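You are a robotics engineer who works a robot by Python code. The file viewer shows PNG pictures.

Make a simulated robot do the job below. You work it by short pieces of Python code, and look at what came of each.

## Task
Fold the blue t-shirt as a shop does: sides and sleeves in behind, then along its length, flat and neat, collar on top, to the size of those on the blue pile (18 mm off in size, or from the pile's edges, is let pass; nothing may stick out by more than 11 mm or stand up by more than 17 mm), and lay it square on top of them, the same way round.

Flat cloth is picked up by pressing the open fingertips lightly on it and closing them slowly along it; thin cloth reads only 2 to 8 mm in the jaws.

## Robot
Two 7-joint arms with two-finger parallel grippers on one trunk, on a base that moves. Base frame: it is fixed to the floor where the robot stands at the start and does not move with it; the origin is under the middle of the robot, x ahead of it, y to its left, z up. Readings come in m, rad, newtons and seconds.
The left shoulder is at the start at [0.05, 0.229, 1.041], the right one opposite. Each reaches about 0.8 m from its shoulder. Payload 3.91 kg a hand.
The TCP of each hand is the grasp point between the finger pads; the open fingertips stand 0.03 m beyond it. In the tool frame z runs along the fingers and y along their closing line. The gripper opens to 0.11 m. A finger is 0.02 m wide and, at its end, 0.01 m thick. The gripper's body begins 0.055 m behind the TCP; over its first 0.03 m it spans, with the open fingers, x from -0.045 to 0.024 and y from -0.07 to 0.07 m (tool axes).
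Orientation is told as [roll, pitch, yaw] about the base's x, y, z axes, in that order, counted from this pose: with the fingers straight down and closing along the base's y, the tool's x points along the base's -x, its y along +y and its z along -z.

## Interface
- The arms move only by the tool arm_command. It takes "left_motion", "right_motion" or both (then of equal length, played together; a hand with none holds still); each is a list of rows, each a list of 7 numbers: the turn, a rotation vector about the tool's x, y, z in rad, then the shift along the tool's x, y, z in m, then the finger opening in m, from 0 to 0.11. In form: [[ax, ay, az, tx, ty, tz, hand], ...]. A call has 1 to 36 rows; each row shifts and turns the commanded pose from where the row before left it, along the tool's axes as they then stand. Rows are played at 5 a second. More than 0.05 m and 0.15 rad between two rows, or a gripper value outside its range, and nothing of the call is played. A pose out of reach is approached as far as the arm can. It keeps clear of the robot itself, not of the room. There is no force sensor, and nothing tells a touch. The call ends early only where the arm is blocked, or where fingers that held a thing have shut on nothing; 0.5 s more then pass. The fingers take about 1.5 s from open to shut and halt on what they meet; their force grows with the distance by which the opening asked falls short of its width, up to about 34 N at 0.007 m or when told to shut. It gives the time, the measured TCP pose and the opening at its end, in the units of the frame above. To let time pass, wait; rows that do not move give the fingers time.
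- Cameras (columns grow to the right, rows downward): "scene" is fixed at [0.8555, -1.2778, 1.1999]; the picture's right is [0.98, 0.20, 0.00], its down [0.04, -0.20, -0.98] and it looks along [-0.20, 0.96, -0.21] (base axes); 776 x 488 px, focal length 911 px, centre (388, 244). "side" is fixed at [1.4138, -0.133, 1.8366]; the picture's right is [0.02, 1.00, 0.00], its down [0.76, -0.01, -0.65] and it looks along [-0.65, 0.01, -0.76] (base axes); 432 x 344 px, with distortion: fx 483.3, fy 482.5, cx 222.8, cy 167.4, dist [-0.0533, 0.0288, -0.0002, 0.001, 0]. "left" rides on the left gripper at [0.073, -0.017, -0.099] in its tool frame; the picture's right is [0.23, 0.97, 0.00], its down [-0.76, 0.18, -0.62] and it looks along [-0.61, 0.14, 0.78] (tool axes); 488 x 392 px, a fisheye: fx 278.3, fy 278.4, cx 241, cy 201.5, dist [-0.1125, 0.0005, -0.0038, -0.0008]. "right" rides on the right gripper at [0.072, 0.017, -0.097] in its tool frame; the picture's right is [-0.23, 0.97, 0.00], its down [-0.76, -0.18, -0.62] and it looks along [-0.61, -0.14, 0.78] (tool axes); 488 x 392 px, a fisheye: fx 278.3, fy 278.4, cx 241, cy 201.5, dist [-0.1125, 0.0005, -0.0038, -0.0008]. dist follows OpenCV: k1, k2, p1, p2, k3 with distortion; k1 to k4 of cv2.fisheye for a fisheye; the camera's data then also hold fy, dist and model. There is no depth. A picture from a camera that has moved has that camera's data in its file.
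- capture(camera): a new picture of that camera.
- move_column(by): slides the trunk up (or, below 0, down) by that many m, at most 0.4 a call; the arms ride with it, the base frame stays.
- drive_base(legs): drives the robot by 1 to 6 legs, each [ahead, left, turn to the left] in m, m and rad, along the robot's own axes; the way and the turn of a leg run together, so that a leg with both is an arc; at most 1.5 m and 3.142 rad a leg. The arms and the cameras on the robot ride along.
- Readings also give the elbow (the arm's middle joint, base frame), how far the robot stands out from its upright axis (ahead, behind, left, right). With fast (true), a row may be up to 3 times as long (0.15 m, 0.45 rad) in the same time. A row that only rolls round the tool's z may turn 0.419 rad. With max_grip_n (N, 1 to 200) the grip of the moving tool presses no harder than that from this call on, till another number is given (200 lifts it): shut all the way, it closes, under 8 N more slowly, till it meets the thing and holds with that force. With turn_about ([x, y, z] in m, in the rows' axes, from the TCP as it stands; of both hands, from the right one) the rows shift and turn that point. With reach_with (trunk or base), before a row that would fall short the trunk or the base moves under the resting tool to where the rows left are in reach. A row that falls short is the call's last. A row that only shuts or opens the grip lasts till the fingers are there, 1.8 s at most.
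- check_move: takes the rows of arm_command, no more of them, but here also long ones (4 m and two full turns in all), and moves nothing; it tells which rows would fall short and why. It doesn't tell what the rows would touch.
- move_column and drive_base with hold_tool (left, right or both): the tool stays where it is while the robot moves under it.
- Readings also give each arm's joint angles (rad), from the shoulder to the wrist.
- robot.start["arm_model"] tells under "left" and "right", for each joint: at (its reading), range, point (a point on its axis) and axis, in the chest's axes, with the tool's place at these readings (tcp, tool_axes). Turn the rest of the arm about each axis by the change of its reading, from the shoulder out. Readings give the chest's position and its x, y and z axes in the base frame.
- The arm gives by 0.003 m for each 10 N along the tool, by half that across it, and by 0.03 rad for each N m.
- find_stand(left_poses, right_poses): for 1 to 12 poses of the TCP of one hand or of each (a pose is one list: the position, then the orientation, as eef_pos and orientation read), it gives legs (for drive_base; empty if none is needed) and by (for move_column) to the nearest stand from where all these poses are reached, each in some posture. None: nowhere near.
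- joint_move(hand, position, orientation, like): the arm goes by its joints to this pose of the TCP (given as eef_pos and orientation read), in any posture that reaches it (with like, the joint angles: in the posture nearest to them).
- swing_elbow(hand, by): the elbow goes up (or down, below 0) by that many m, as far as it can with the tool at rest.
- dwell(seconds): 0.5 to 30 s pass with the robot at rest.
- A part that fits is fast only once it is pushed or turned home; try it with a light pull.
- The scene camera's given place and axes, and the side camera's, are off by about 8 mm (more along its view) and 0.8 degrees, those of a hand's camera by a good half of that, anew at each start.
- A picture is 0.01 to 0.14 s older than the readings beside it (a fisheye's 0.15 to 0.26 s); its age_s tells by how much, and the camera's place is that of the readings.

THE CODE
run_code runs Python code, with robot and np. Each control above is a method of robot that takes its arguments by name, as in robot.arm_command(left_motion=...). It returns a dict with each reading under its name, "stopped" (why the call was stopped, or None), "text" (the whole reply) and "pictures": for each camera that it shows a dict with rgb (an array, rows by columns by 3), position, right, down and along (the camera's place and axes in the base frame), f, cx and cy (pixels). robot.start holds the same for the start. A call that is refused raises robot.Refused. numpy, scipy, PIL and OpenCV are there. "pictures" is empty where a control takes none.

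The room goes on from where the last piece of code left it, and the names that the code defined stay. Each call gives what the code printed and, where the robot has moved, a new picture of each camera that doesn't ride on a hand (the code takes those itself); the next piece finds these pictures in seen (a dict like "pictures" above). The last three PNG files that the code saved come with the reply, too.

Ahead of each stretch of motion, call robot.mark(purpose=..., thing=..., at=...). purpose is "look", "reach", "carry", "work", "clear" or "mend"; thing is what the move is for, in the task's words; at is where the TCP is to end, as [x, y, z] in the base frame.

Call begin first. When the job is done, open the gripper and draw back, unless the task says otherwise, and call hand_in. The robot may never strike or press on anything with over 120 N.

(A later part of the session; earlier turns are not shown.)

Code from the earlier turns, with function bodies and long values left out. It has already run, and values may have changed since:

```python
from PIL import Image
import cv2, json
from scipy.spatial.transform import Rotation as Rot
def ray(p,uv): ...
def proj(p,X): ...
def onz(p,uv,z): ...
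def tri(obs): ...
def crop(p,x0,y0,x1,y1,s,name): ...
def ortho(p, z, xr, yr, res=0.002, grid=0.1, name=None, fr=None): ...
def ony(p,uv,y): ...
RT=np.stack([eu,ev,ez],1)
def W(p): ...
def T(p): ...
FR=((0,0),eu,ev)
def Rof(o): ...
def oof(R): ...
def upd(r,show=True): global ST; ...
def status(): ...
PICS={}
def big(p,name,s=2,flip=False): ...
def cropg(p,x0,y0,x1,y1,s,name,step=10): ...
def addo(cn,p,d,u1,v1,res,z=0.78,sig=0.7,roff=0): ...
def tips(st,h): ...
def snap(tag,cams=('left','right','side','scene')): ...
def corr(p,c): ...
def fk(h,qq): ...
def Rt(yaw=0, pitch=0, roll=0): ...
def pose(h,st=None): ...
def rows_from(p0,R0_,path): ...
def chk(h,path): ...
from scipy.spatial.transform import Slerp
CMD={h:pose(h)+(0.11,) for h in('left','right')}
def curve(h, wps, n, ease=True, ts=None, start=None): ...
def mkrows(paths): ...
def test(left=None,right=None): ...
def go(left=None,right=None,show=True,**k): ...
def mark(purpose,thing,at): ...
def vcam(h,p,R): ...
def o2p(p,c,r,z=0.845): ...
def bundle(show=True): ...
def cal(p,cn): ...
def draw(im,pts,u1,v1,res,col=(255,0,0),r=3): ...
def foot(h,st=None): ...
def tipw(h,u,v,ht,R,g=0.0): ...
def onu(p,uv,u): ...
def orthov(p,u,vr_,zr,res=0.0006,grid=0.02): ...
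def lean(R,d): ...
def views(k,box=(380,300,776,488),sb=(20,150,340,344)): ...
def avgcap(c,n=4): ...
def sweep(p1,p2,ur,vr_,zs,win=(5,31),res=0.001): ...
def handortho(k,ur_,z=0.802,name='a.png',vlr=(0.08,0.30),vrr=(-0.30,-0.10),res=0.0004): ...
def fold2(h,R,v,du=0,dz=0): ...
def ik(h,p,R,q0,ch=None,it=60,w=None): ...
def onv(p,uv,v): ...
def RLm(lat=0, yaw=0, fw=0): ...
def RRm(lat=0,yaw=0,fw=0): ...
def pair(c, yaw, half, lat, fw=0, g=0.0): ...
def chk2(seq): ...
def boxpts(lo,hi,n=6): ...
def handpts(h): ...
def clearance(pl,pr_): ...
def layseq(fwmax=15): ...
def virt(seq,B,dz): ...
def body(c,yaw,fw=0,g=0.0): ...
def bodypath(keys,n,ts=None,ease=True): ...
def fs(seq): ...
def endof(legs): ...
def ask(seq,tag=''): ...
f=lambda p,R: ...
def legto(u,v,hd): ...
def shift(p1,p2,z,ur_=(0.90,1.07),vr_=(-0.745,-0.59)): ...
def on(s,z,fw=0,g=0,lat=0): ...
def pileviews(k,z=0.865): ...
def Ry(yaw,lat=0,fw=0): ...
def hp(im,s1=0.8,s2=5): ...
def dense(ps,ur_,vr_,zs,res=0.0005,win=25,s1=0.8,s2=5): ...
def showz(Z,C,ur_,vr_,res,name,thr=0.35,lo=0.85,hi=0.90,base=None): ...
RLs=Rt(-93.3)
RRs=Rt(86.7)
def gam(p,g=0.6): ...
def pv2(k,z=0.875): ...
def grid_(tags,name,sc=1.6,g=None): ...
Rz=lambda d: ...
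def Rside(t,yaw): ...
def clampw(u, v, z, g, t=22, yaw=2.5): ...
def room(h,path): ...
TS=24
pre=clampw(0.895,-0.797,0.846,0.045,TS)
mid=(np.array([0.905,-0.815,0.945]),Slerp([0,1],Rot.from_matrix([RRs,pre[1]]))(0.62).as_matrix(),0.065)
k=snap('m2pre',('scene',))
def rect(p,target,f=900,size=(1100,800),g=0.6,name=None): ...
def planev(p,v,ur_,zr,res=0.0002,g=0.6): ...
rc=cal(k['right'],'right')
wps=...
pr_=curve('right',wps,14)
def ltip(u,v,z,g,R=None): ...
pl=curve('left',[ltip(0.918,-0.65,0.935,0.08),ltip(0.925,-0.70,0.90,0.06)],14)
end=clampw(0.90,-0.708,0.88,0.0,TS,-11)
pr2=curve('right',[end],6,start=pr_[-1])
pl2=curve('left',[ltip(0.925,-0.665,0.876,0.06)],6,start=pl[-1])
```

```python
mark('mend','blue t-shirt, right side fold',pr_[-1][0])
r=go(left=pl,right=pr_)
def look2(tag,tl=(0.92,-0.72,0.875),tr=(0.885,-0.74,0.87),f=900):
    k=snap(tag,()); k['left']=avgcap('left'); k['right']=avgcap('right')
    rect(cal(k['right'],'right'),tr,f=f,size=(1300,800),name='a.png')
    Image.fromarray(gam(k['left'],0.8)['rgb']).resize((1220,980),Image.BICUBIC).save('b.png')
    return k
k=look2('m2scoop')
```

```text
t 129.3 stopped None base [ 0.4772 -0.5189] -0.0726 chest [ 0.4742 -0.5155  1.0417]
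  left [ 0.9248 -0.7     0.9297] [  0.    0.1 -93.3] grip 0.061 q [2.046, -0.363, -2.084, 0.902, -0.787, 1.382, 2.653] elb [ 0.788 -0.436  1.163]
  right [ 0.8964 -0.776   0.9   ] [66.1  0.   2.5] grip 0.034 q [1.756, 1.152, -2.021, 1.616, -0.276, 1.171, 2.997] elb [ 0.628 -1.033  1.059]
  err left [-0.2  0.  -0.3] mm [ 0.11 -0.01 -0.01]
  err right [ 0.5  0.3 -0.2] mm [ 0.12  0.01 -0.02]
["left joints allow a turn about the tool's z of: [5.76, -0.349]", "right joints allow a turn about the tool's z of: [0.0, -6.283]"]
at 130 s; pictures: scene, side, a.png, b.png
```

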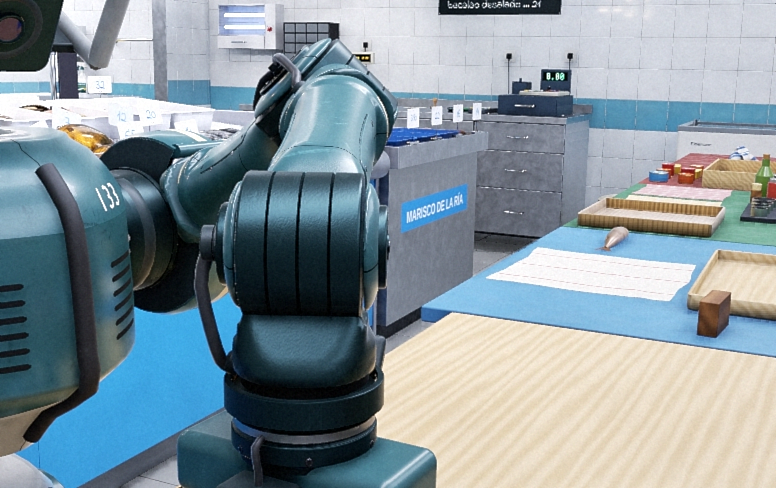

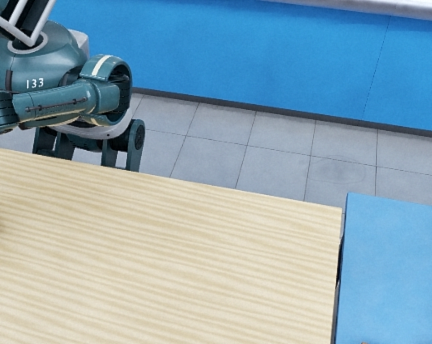

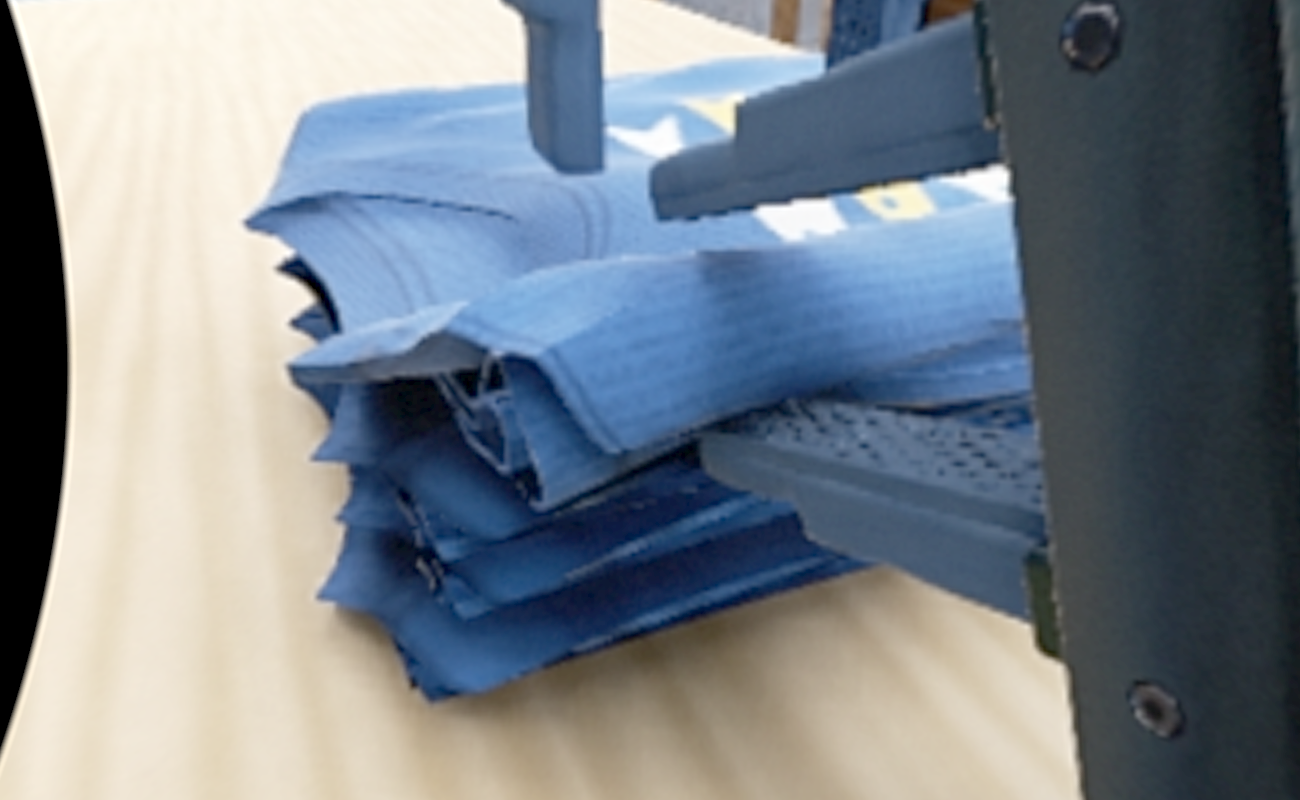

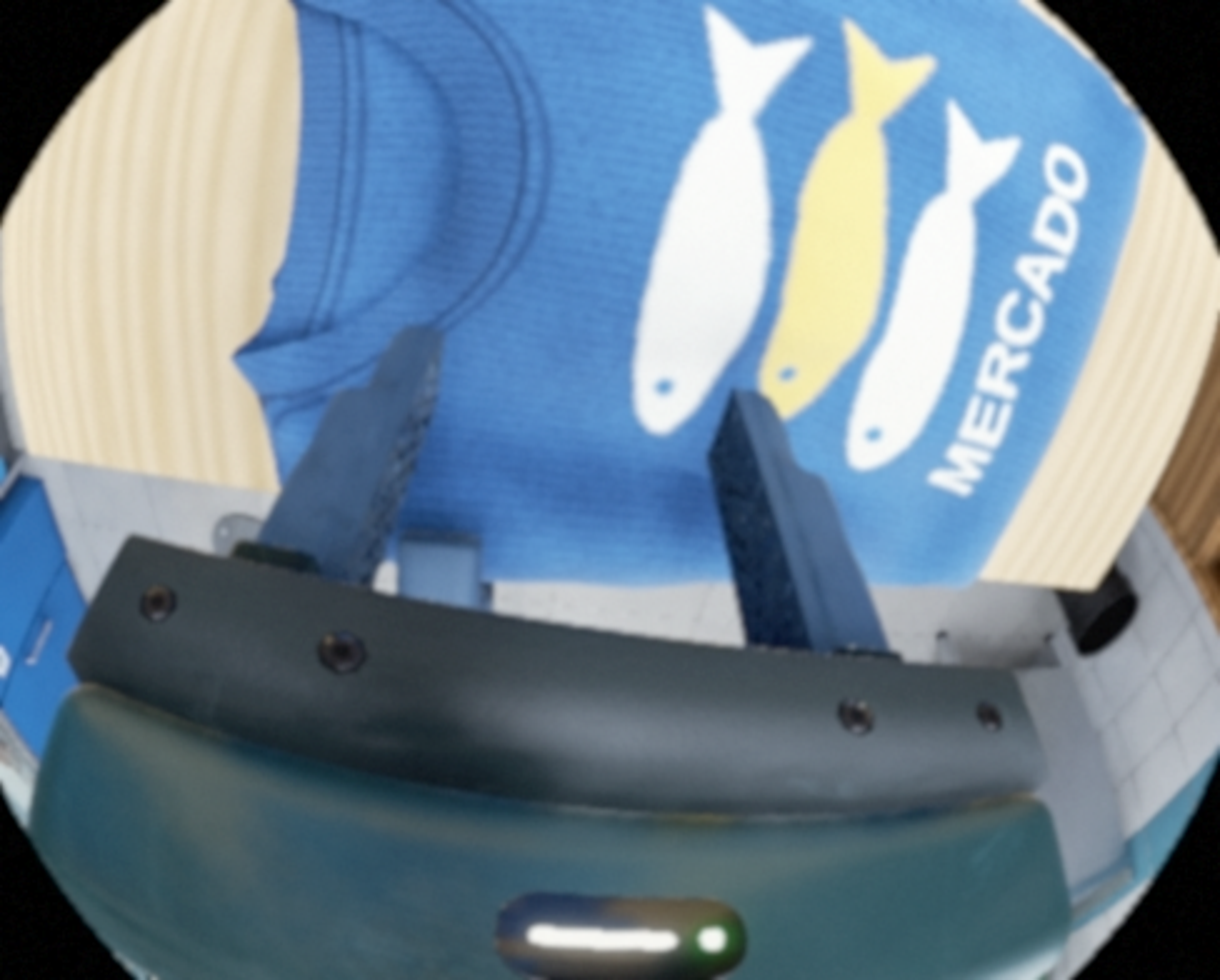

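```python
k['right']=avgcap('right',8)
rc=cal(k['right'],'right')
q=rect(rc,[0.885,-0.75,0.873],f=2000,size=(1500,900),g=0.55)
p,R=pose('right');g=0.035
im=q['rgb']
for sx in(-0.01,0.01):
  for sy in (-1,1):
    for dz in (0.03,0.02,0.01,0.0):
        uv=proj(q,W(p+R@[sx,sy*g/2,dz]));cv2.circle(im,tuple(int(x) for x in uv),3,(255,0,0),-1)
Image.fromarray(im).save('a.png');QQ=q
print(T(rc['position']))
```

```text
[ 0.82144306 -0.86563247  0.96183048]
at 130 s; pictures: a.png
```

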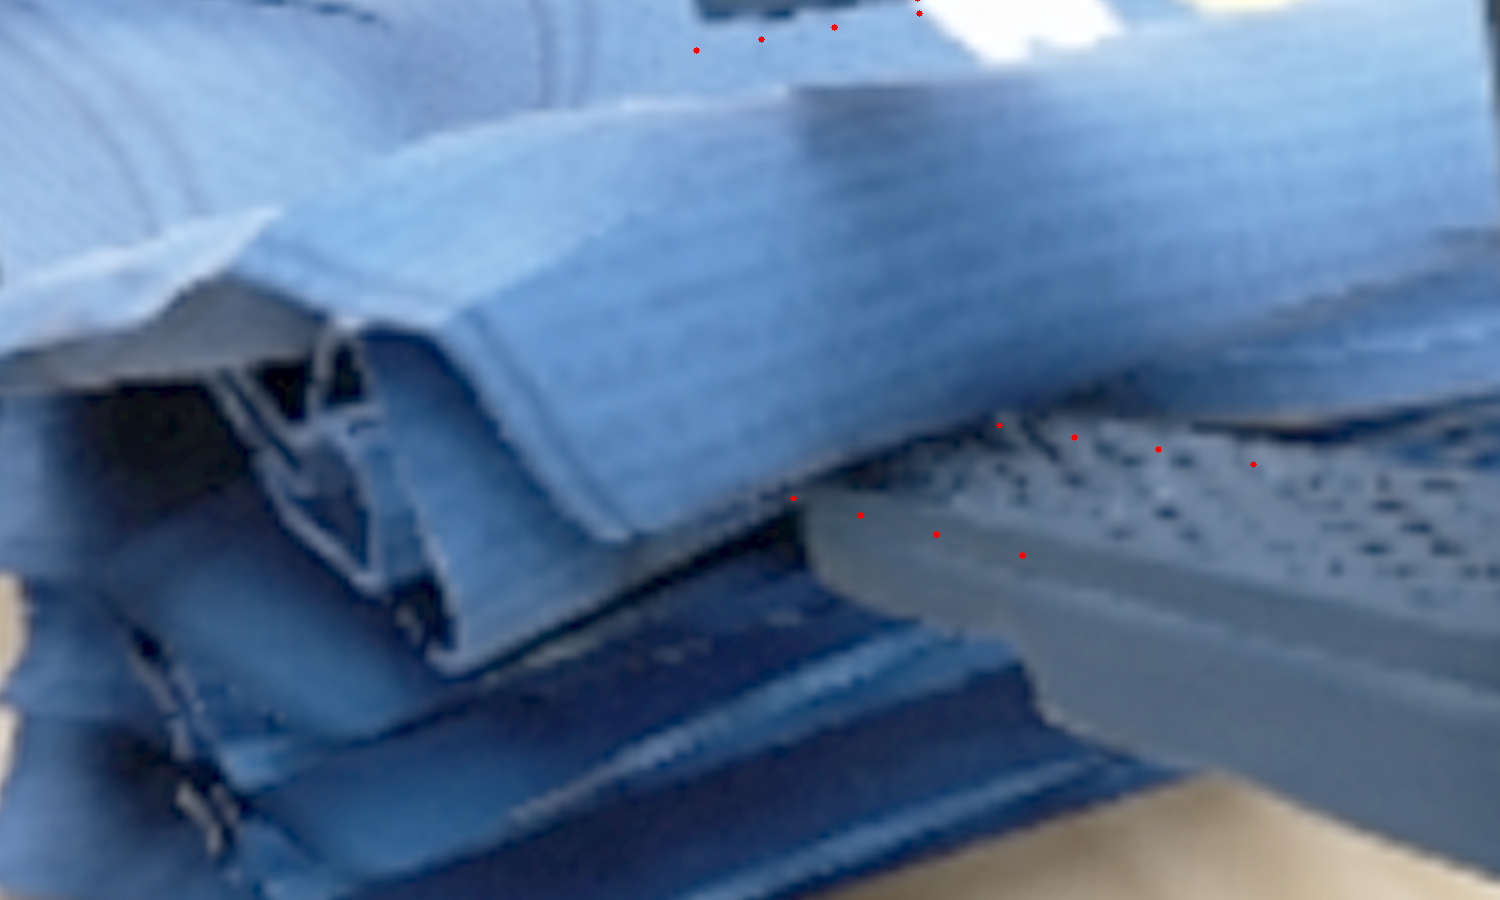

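```python
ra=cal(PICS['m2pre']['right'],'right');rb=cal(PICS['m2scoop']['right'],'right')
qa_=rect(ra,[0.85,-0.745,0.84],f=1900,size=(900,1000),g=0.45);qb_=rect(rb,[0.85,-0.745,0.84],f=1900,size=(900,1000),g=0.45)
def ticks(im,step=100):
    im=im.copy()
    for x in range(0,im.shape[1],step):
        cv2.putText(im,str(x),(x+2,12),0,0.4,(255,0,0),1)
        for y in range(0,im.shape[0],step): cv2.circle(im,(x,y),1,(255,0,0),-1)
    for y in range(step,im.shape[0],step): cv2.putText(im,str(y),(2,y),0,0.4,(255,0,0),1)
    return im
Image.fromarray(np.hstack([ticks(qa_['rgb']),ticks(qb_['rgb'])])).save('a.png')
```

```text
at 130 s; pictures: a.png
```

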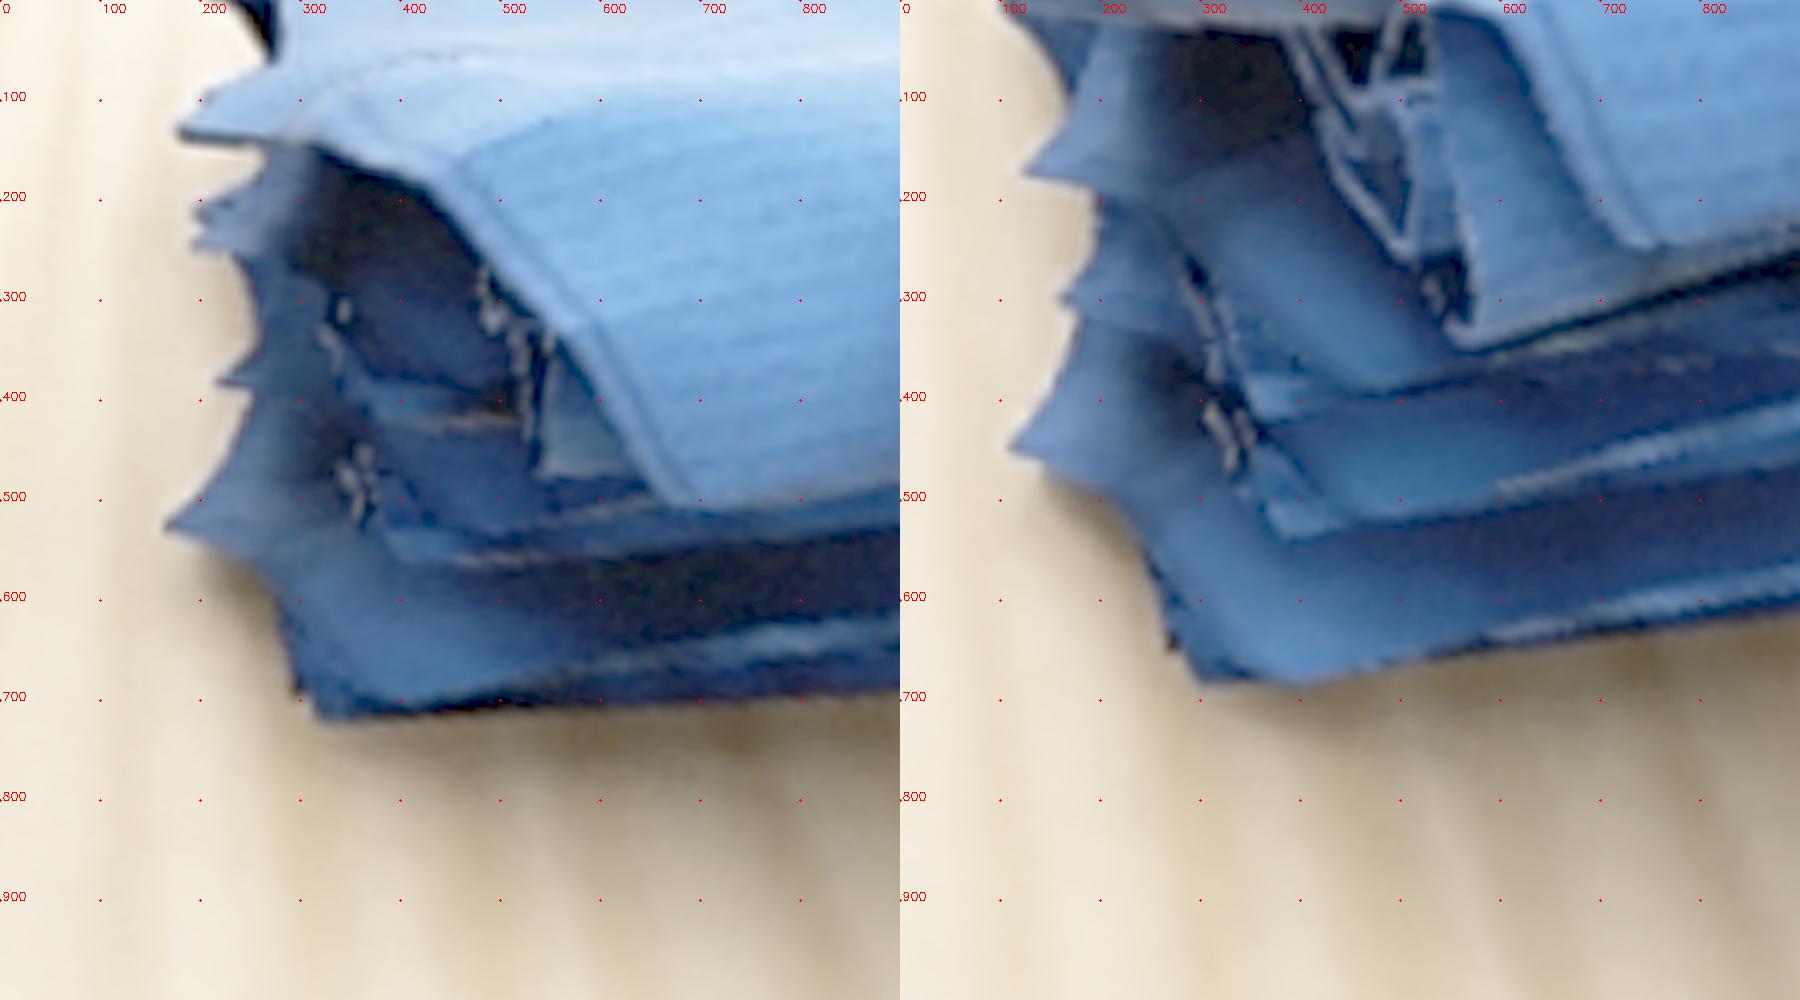

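```python
for n,a,b in [('neck1',(168,527),(110,447)),('neck2',(220,382),(161,298)),('neck3',(195,243),(127,174)),('hem1',(322,716),(305,681)),('hem2',(392,553),(385,537)),('hem3',(375,416),(368,422)),('sh1',(400,697),(400,680)),('sh3',(485,395),(475,390))]:
    X,e=tri([(qa_,a),(qb_,b)]);print(n,T(X).round(4),e)
print('our hem corner before, on z planes',[T(onz(qa_,(545,472),z)[0]).round(3) for z in (0.845,0.85,0.855)])
print('our hem corner now',[T(onz(qb_,(555,350),z)[0]).round(3) for z in (0.85,0.855,0.86,0.865)])
print('shoulder before',[T(onz(qa_,(690,508),z)[0]).round(3) for z in (0.845,0.85,0.855)])
print('shoulder now',[T(onz(qb_,(740,248),z)[0]).round(3) for z in (0.86,0.865,0.87,0.875)])
# pile seen from above earlier, with the triangulated corners
for t,c in (('pile','right'),('atpile2','rightavg'),('atpile2','leftavg')):
    pass
ims=[]
for t,c in (('pile','right'),('lay3a','left'),('lay3a','right')):
    p_=cal(PICS[t][c],c);print(t,c,T(p_['position']).round(3))
    ims.append(ortho(p_,0.845,(0.79,1.11),(-0.79,-0.51),res=0.0005,fr=FR,grid=0.02))
Image.fromarray(np.hstack(ims)).save('a.png')
```

```text
neck1 [ 0.8212 -0.6979  0.8103] [array([-7.7,  0.3]), array([ 8.3, -0.8])]
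neck2 [ 0.8294 -0.6955  0.8291] [array([-6.6,  0.3]), array([ 7.3, -0.8])]
neck3 [ 0.8273 -0.7036  0.8515] [array([-7.2,  0.3]), array([ 8.1, -0.7])]
hem1 [ 0.8368 -0.7352  0.8067] [array([-2.7,  0.3]), array([ 2.8, -0.5])]
hem2 [ 0.8449 -0.7389  0.8302] [array([ 0.3, -0. ]), array([-0.4,  0.1])]
hem3 [ 0.843  -0.7429  0.8492] [array([ 0.8, -0.1]), array([-0.9,  0.2])]
sh1 [ 0.8448 -0.7448  0.8158] [array([ 1.3, -0.2]), array([-1.4,  0.3])]
sh3 [ 0.8537 -0.7412  0.8495] [array([-5.1,  0.8]), array([ 5.6, -1. ])]
our hem corner before, on z planes [array([ 0.859, -0.749,  0.845]), array([ 0.857, -0.758,  0.85 ]), array([ 0.855, -0.766,  0.855])]
our hem corner now [array([ 0.861, -0.738,  0.85 ]), array([ 0.86 , -0.744,  0.855]), array([ 0.858, -0.75 ,  0.86 ]), array([ 0.856, -0.755,  0.865])]
shoulder before [array([ 0.871, -0.758,  0.845]), array([ 0.868, -0.766,  0.85 ]), array([ 0.865, -0.774,  0.855])]
shoulder now [array([ 0.878, -0.74 ,  0.86 ]), array([ 0.875, -0.746,  0.865]), array([ 0.872, -0.752,  0.87 ]), array([ 0.869, -0.758,  0.875])]
pile right [ 0.753 -0.499  1.109]
lay3a left [ 0.886 -0.497  1.124]
lay3a right [ 0.914 -0.66   1.137]
at 130 s; pictures: a.png
```

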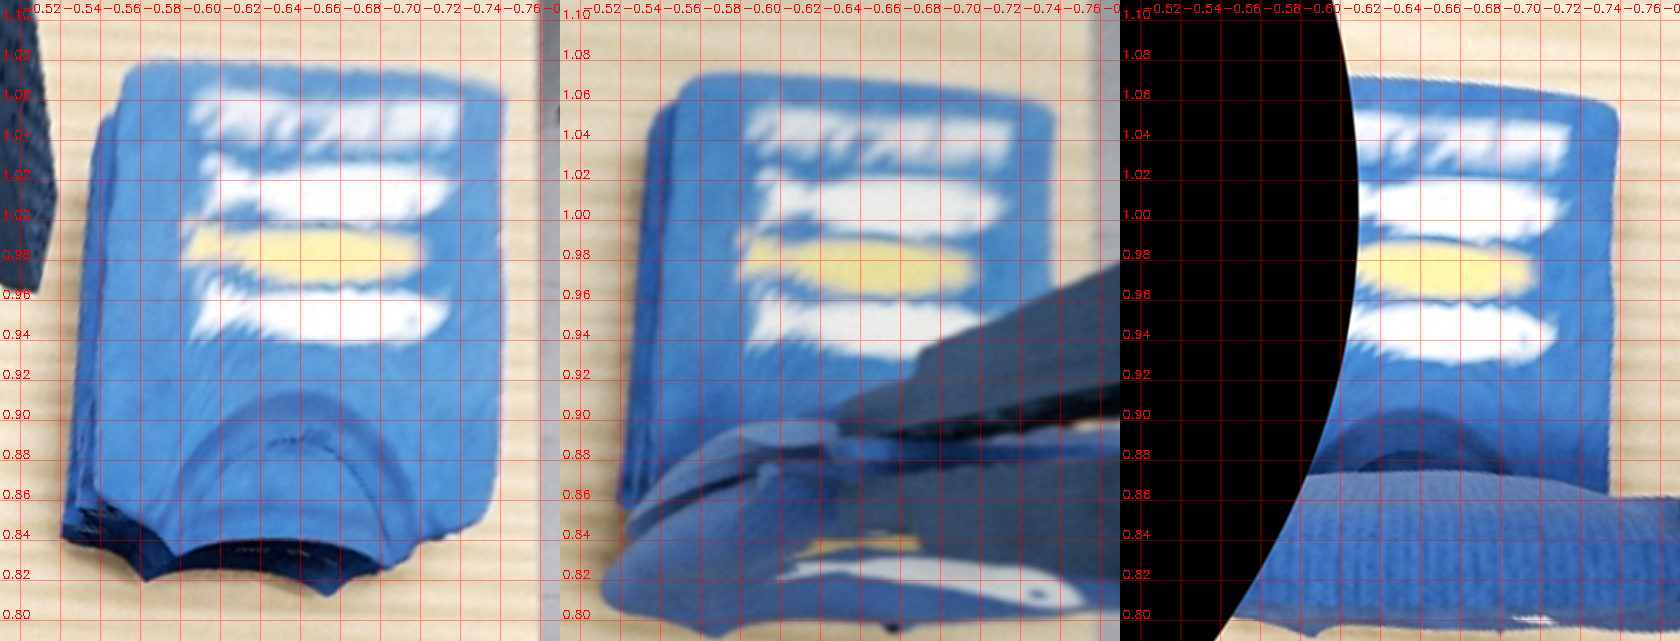

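```python
tg=clampw(0.895,-0.767,0.873,0.03,17)
pr_=curve('right',[tg],6)
print(test(right=pr_))
r=go(right=pr_)
def look3(tag,tr=(0.885,-0.75,0.875),f=1400):
    k=snap(tag,()); k['left']=avgcap('left'); k['right']=avgcap('right')
    rect(cal(k['right'],'right'),tr,f=f,size=(1400,900),name='a.png',g=0.55)
    return k
k=look3('m2b')
```

```text
every row is in reach
t 131.1 stopped None base [ 0.4772 -0.5189] -0.0726 chest [ 0.4742 -0.5154  1.0417]
  left [ 0.9249 -0.6997  0.9299] [  0.    0.1 -93.3] grip 0.061 q [2.046, -0.361, -2.084, 0.902, -0.787, 1.382, 2.653] elb [ 0.788 -0.436  1.163]
  right [ 0.8967 -0.7906  0.8962] [73.  -0.1  2.4] grip 0.0311 q [1.67, 1.159, -1.993, 1.543, -0.162, 1.248, 2.883] elb [ 0.627 -1.035  1.048]
  err right [0.7 0.7 0.1] mm [-0.   -0.11 -0.13]
["right joints allow a turn about the tool's z of: [0.175, -6.283]"]
at 131 s; pictures: scene, side, a.png
```

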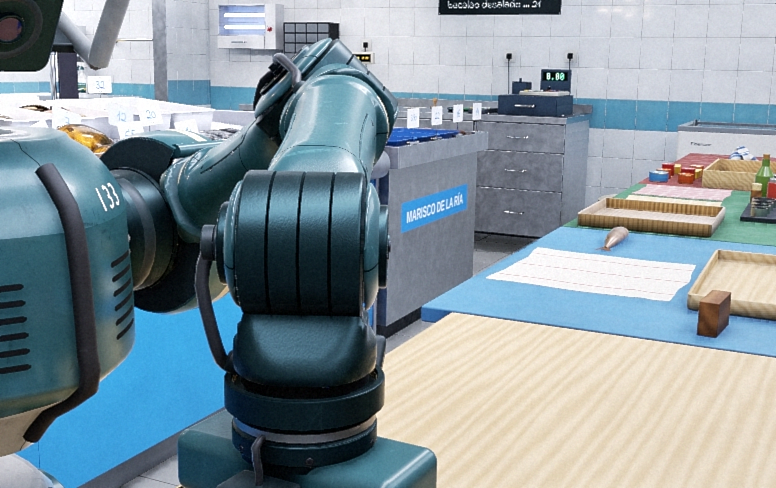

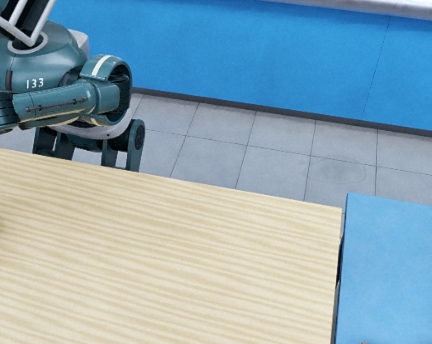

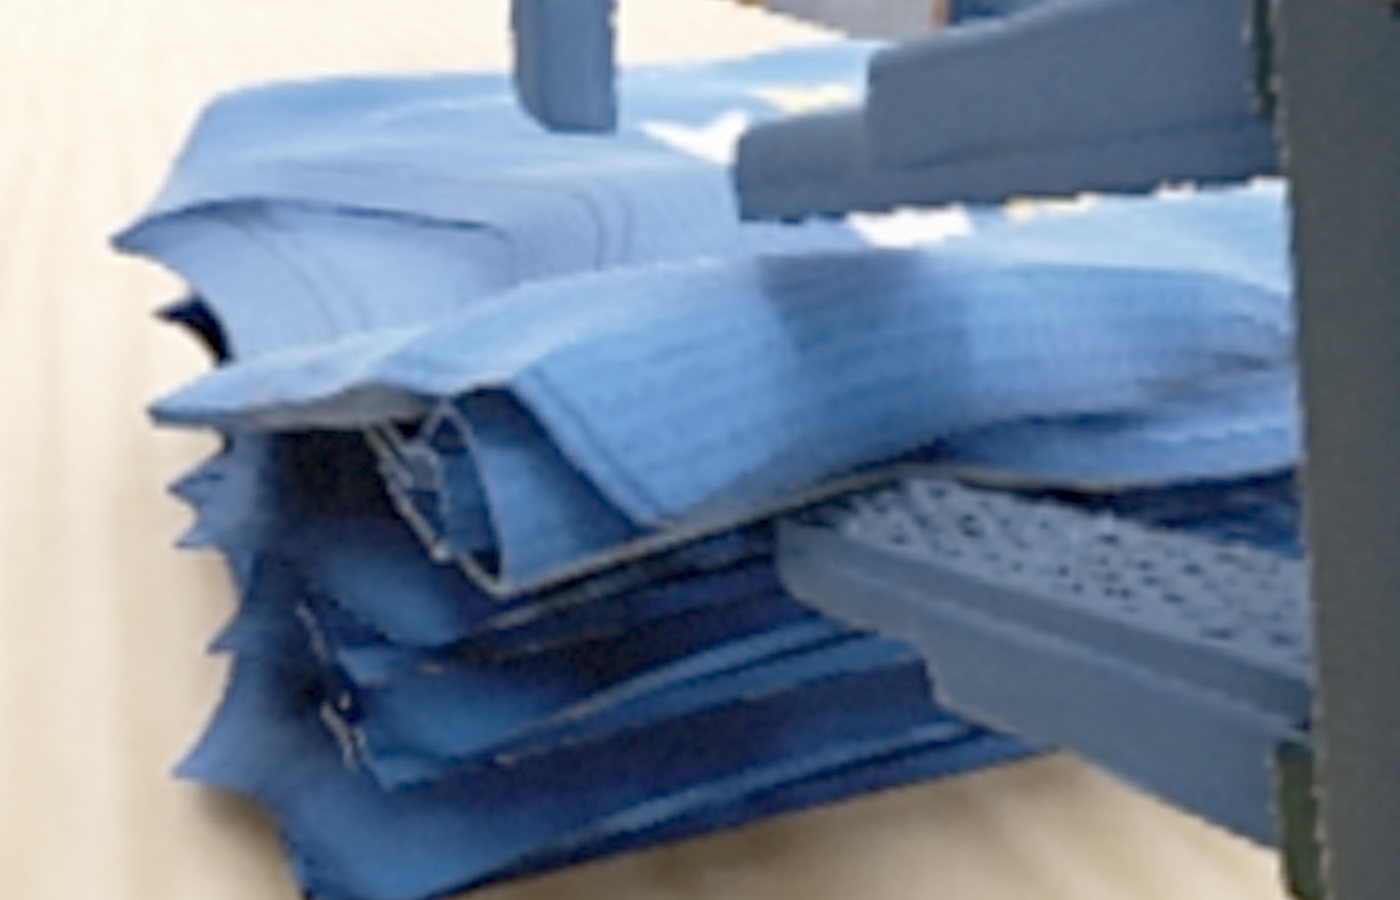

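```python
ims=[]
for t in ('side1','push1','lay3b'):
    p_=cal(PICS[t]['left'],'left');print(t,T(p_['position']).round(3))
    ims.append(planev(p_,-0.555,(0.80,1.10),(0.80,0.895),res=0.00022,g=0.6))
Image.fromarray(np.vstack(ims)).save('a.png')
def Rleft(t,yaw,spin=0): return Rz(yaw)@Rt(spin,0,-(90-t))
def clampL(u,v,z,g,t=22,yaw=-6,spin=0):
    R=Rleft(t,yaw,spin);n=R[:,1]*np.sign(R[2,1])
    return (np.array([u,v,z])+n*g/2-0.03*R[:,2],R,g)
for spin in (0,-180):
  for t in (20,30):
    pre=clampL(0.895,-0.515,0.846,0.045,t,-6,spin)
    mid=(np.array([0.91,-0.57,0.96]),Slerp([0,1],Rot.from_matrix([RLs,pre[1]]))(0.5).as_matrix(),0.055)
    pl=curve('left',[mid,pre],24)
    print(spin,t,test(left=pl))
```

```text
side1 [ 0.888 -0.436  1.004]
push1 [ 0.889 -0.469  0.985]
lay3b [ 1.051 -0.508  1.001]
0 20 every row is in reach
0 30 every row is in reach
-180 20 every row is in reach
-180 30 every row is in reach
at 131 s; pictures: scene, side, a.png
```

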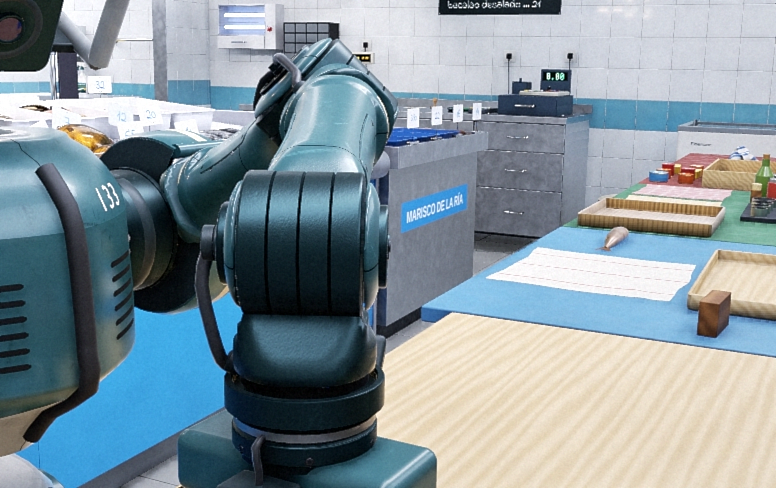

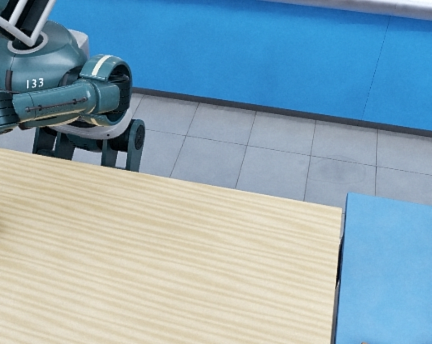

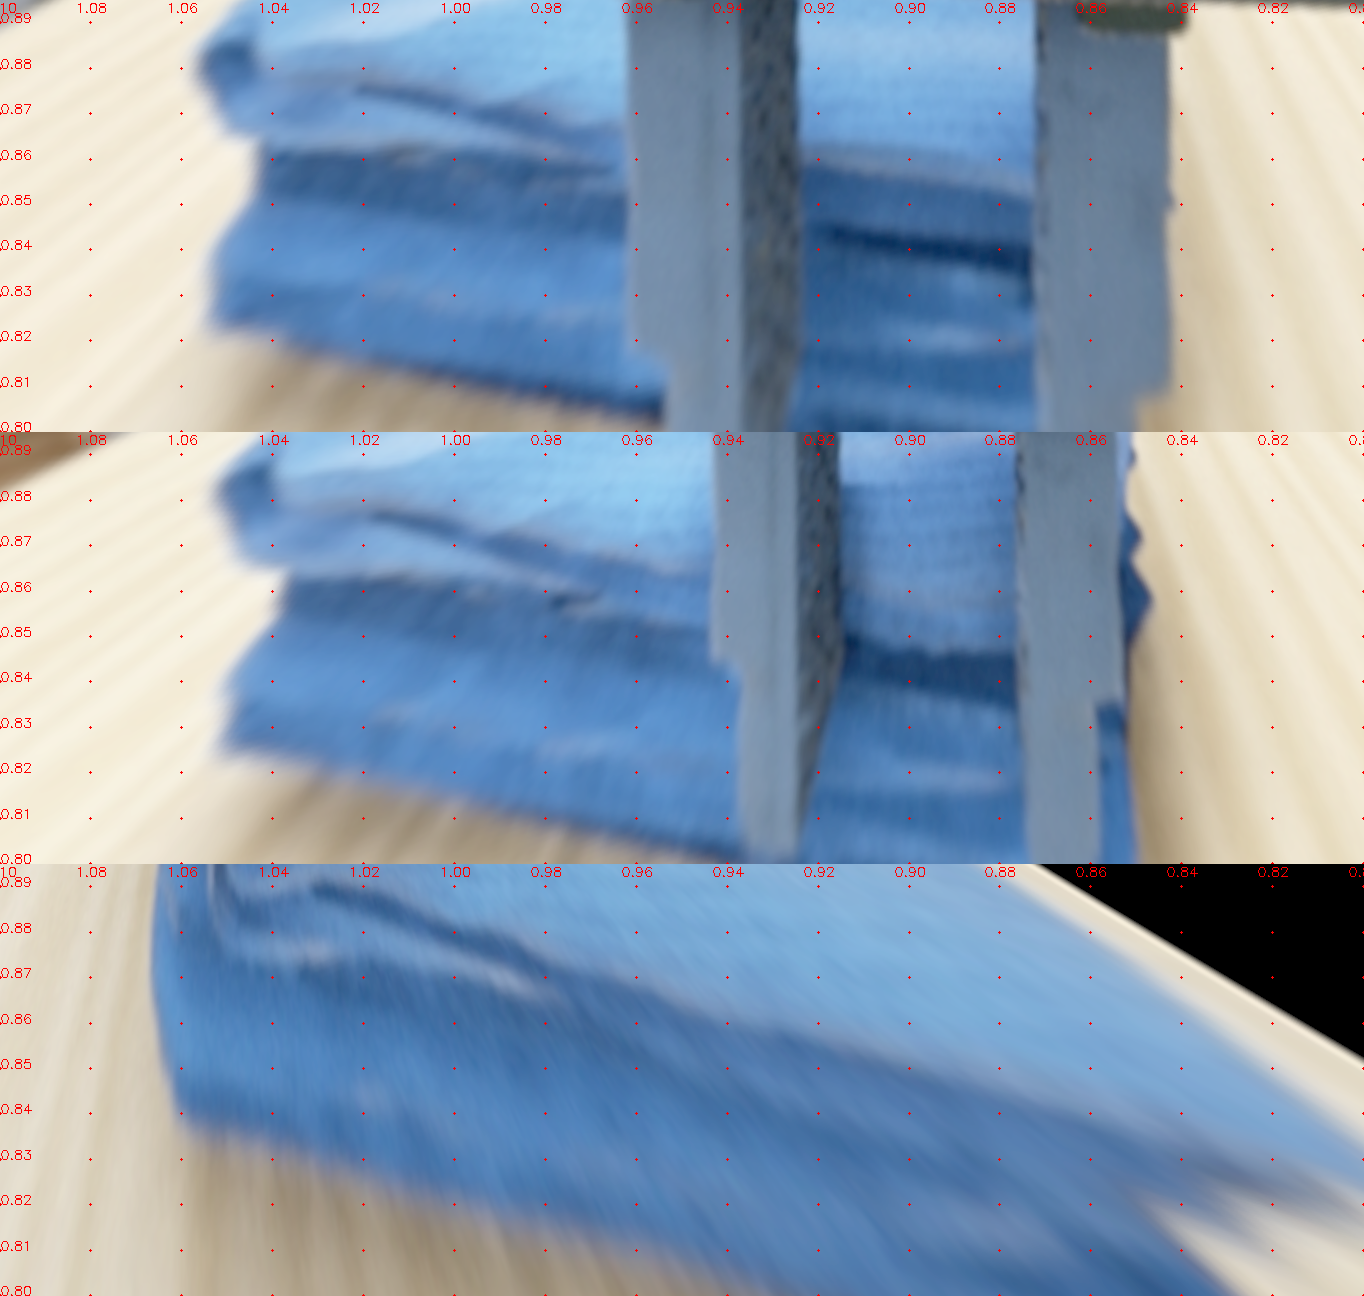

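```python
k=PICS['m2b'];rc=cal(k['right'],'right');lc=cal(k['left'],'left')
qr=rect(rc,[0.85,-0.72,0.875],f=1700,size=(900,800),g=0.5)
ol=ortho(lc,0.882,(0.80,0.96),(-0.79,-0.62),res=0.0002,fr=FR,grid=0.02)
Image.fromarray(np.hstack([ticks(qr['rgb']),ol[:800]])).save('a.png')
print(T(lc['position']),T(rc['position']))
```

```text
[ 0.91595689 -0.62788545  1.02811381] [ 0.82210048 -0.88679841  0.94717938]
at 131 s; pictures: a.png
```

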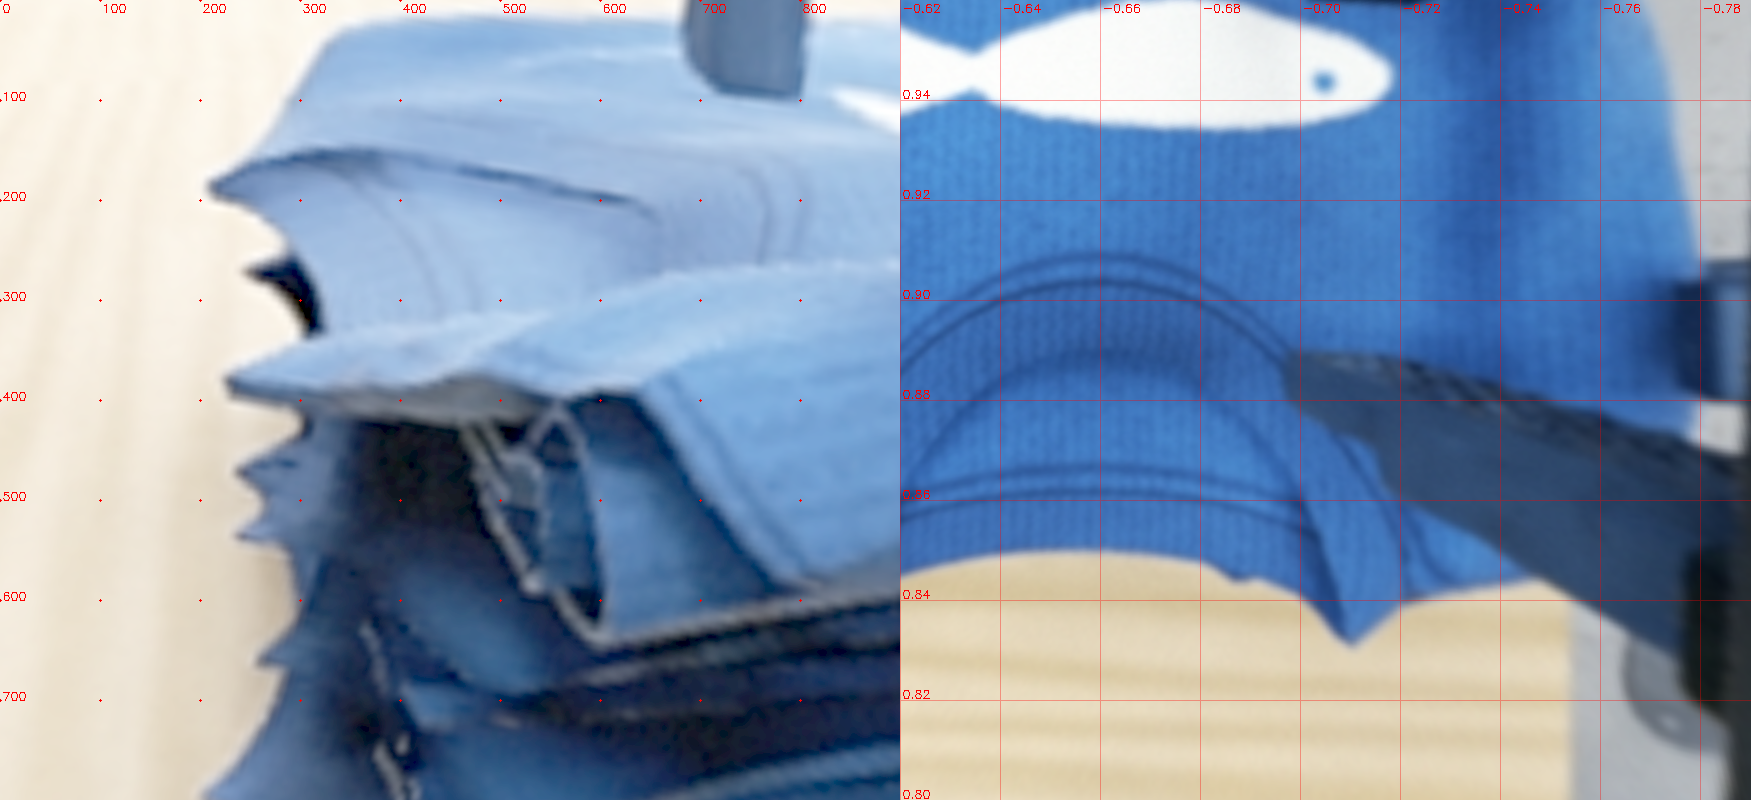

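```python
def opx(p,u,v,z): return proj(p,W([u,v,z]))
X,e=tri([(qr,(226,380)),(lc,opx(lc,0.8305,-0.7105,0.882))]);print(T(X).round(4),e)
X,e=tri([(qr,(315,385)),(lc,opx(lc,0.8395,-0.722,0.882))]);print(T(X).round(4),e)
# left fingertips as seen by the right camera (frame offset between the arms)
p,R=pose('left')
for sx in (-0.01,0.01):
    for sy in (0.0305,0.0405):
        c_=p+R@[sx,np.sign(-R[0,1])*sy,0.03];print(c_.round(4),proj(qr,W(c_)).round())
RH=Rt(-90,22,0)
def holdw(u,v,z,g,R=RH): return (np.array([u,v,z])-0.03*R[:,2],R,g)
preL=holdw(0.832,-0.713,0.872,0.04)
pl=curve('left',[holdw(0.87,-0.703,0.912,0.05,Rt(-91.5,11,0)),holdw(0.826,-0.712,0.895,0.04),preL],14)
print(test(left=pl),clearance(pl,[CMD['right']]*14))
```

```text
[ 0.8266 -0.7138  0.8762] [array([3.5, 1.5]), array([-0.5, -0. ])]
[ 0.8364 -0.724   0.8789] [array([12.2,  4.4]), array([-1.7, -0.2])]
[ 0.8938 -0.7079  0.8999] [816. 130.]
[ 0.8839 -0.7073  0.8999] [729. 133.]
[ 0.895  -0.6879  0.8999] [767.  90.]
[ 0.885  -0.6874  0.8999] [687.  92.]
left hand would fall short: row 7, 8, 9, 10, 11, 12, 13 (row 7: the arm would meet the robot's body; short by 0.006 m and 0.017 rad; another posture of the arm reaches the last pose; with reach_with the robot looks for a place from which the rows are in reach) [0.04, 0.04, 0.039, 0.038, 0.036, 0.036, 0.035, 0.034, 0.033, 0.035, 0.036, 0.037, 0.037, 0.037]
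at 131 s; pictures: scene, side
```

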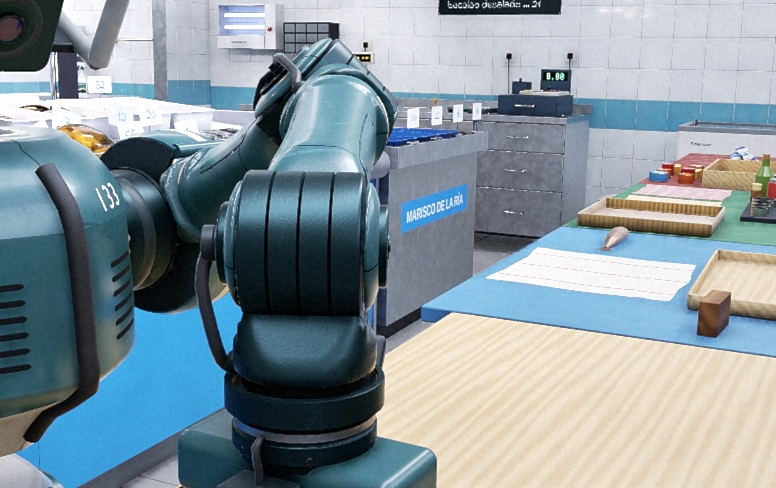

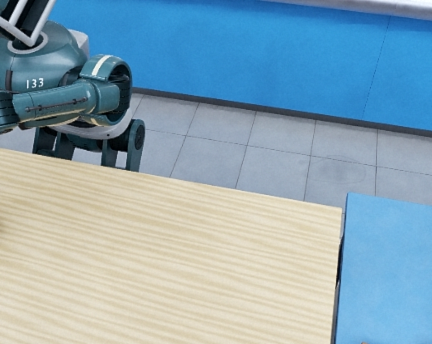

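```python
for pit,rol in ((18,0),(15,0),(12,0),(15,8),(15,-8),(8,0)):
    RH=Rt(-90,pit,rol)
    preL=holdw(0.832,-0.713,0.87,0.04,RH)
    pl=curve('left',[holdw(0.87,-0.703,0.912,0.05,Rt(-91.5,pit/2,rol/2)),holdw(0.826,-0.712,0.895,0.04,RH),preL],14)
    pl2=curve('left',[holdw(0.838,-0.713,0.915,0.0,RH),holdw(0.838,-0.665,0.90,0.0,RH)],8,start=pl[-1])
    print(pit,rol,test(left=pl+pl2)[:150])
```

```text
18 0 left hand would fall short: row 8, 9, 10, 11, 12, 13 (row 8: the arm would meet the robot's body; short by 0.012 m and 0.035 rad; another posture of t
15 0 left hand would fall short: row 8, 9, 10, 11, 12, 13 (row 8: the arm would meet the robot's body; short by 0.005 m and 0.017 rad; another posture of t
12 0 left hand would fall short: row 9, 10, 11, 12, 13 (row 9: the arm would meet the robot's body; short by 0.013 m and 0.017 rad; another posture of the 
15 8 left hand would fall short: row 8, 9, 10, 11, 12, 13 (row 8: the arm would meet the robot's body; short by 0.012 m and 0.035 rad; another posture of t
15 -8 left hand would fall short: row 9, 10, 11, 12, 13, 14 (row 9: the arm would meet the robot's body; short by 0.004 m and 0.0 rad; another posture of th
8 0 left hand would fall short: row 9, 10, 11, 12 (row 9: the arm would meet the robot's body; short by 0.003 m and 0.0 rad; another posture of the arm re
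at 131 s; pictures: scene, side
```

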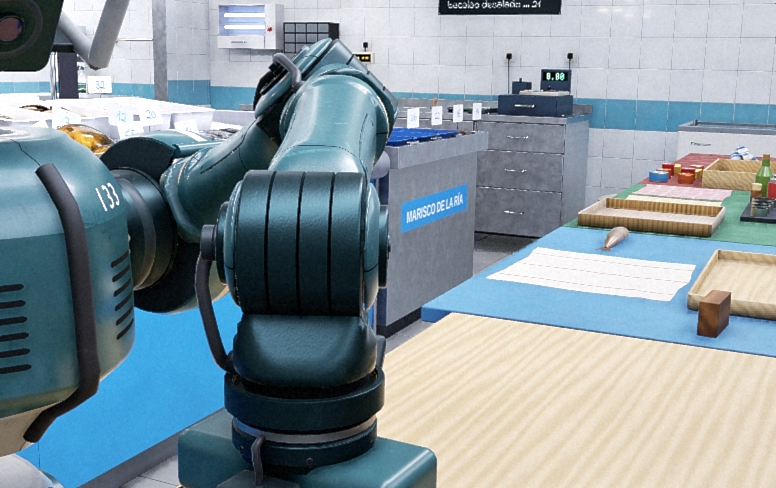

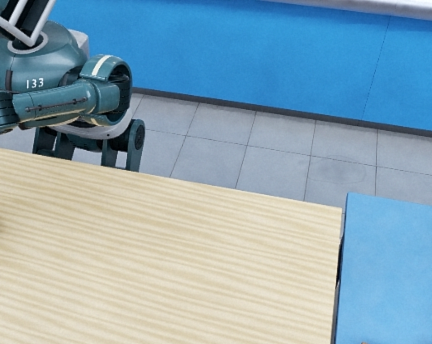

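```python
for pit,rol in ((20,-18),(20,-25),(15,-18),(25,-25),(15,-25)):
    RH=Rt(-90,pit,rol)
    preL=holdw(0.832,-0.713,0.87,0.04,RH)
    pl=curve('left',[holdw(0.87,-0.703,0.912,0.05,Rt(-91.5,pit/2,rol*0.7)),holdw(0.826,-0.712,0.895,0.04,RH),preL],14)
    pl2=curve('left',[holdw(0.838,-0.713,0.915,0.0,RH),holdw(0.838,-0.665,0.90,0.0,RH)],8,start=pl[-1])
    print(pit,rol,test(left=pl+pl2)[:150])
```

```text
20 -18 left hand would fall short: row 10, 11, 12, 14 (row 10: the arm would meet the robot's body; short by 0.005 m and 0.017 rad; another posture of the ar
20 -25 left hand would fall short: row 11, 12, 13 (row 11: the arm would meet the robot's body; short by 0.012 m and 0.052 rad; another posture of the arm re
15 -18 left hand would fall short: row 12, 14 (row 12: the arm would meet the robot's body; short by 0.01 m and 0.0 rad; another posture of the arm reaches t
25 -25 left hand would fall short: row 10, 11, 12, 13, 14 (row 10: the arm would meet the robot's body; short by 0.014 m and 0.052 rad; another posture of th
15 -25 every row is in reach
at 131 s; pictures: scene, side
```

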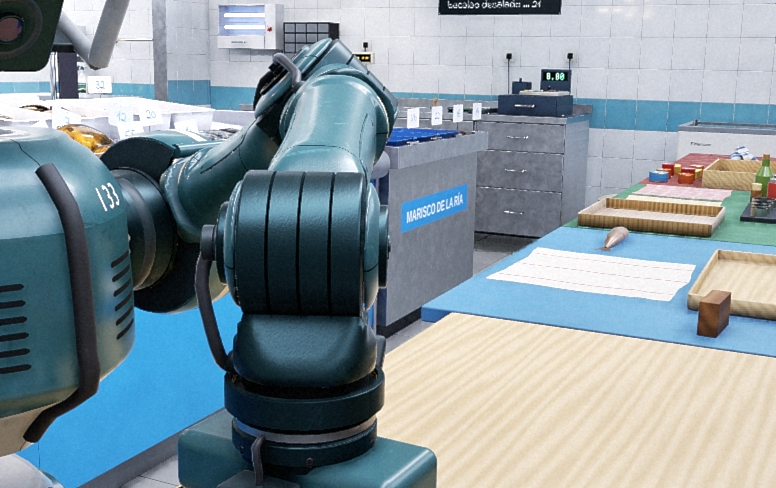

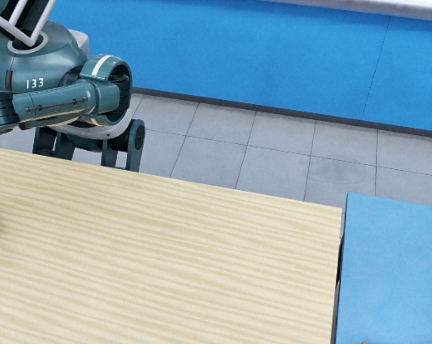

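```python
RH=Rt(-96,14,-26)
preL=holdw(0.833,-0.714,0.880,0.04,RH)
pl=curve('left',[holdw(0.875,-0.703,0.908,0.05,Rt(-94,7,-17)),holdw(0.834,-0.711,0.897,0.042,RH),preL],14)
pr_=curve('right',[clampw(0.897,-0.776,0.858,0.035,17),clampw(0.905,-0.792,0.862,0.045,17)],14)
t_=test(left=pl,right=pr_);print(t_,min(clearance(pl,pr_)))
if t_.startswith('every'):
    mark('mend','blue t-shirt, collar corner',preL[0])
    r=go(left=pl,right=pr_)
    k=look3('m2c',tr=(0.87,-0.73,0.87),f=1500)
    Image.fromarray(gam(k['left'],0.8)['rgb']).resize((1220,980),Image.BICUBIC).save('b.png')
```

```text
every row is in reach 0.042
t 134.5 stopped None base [ 0.4772 -0.5189] -0.0726 chest [ 0.4741 -0.5155  1.0407]
  left [ 0.8262 -0.7007  0.9064] [ 16.6 -24.2 -96.5] grip 0.0405 q [2.581, -0.328, -2.281, 1.808, -0.62, 0.265, 2.985] elb [ 0.697 -0.417  1.278]
  right [ 0.9064 -0.8143  0.8922] [73.  -0.1  2.5] grip 0.043 q [1.653, 1.14, -1.986, 1.433, -0.154, 1.335, 2.857] elb [ 0.632 -1.032  1.044]
  err left [0.5 0.6 0.2] mm [ 0.24  0.07 -0.17]
  err right [ 0.4 -0.2 -0.1] mm [-0.   -0.11 -0.02]
["left joints allow a turn about the tool's z of: [6.283, -0.175]", "right joints allow a turn about the tool's z of: [0.175, -6.283]"]
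at 134 s; pictures: scene, side, a.png, b.png
```

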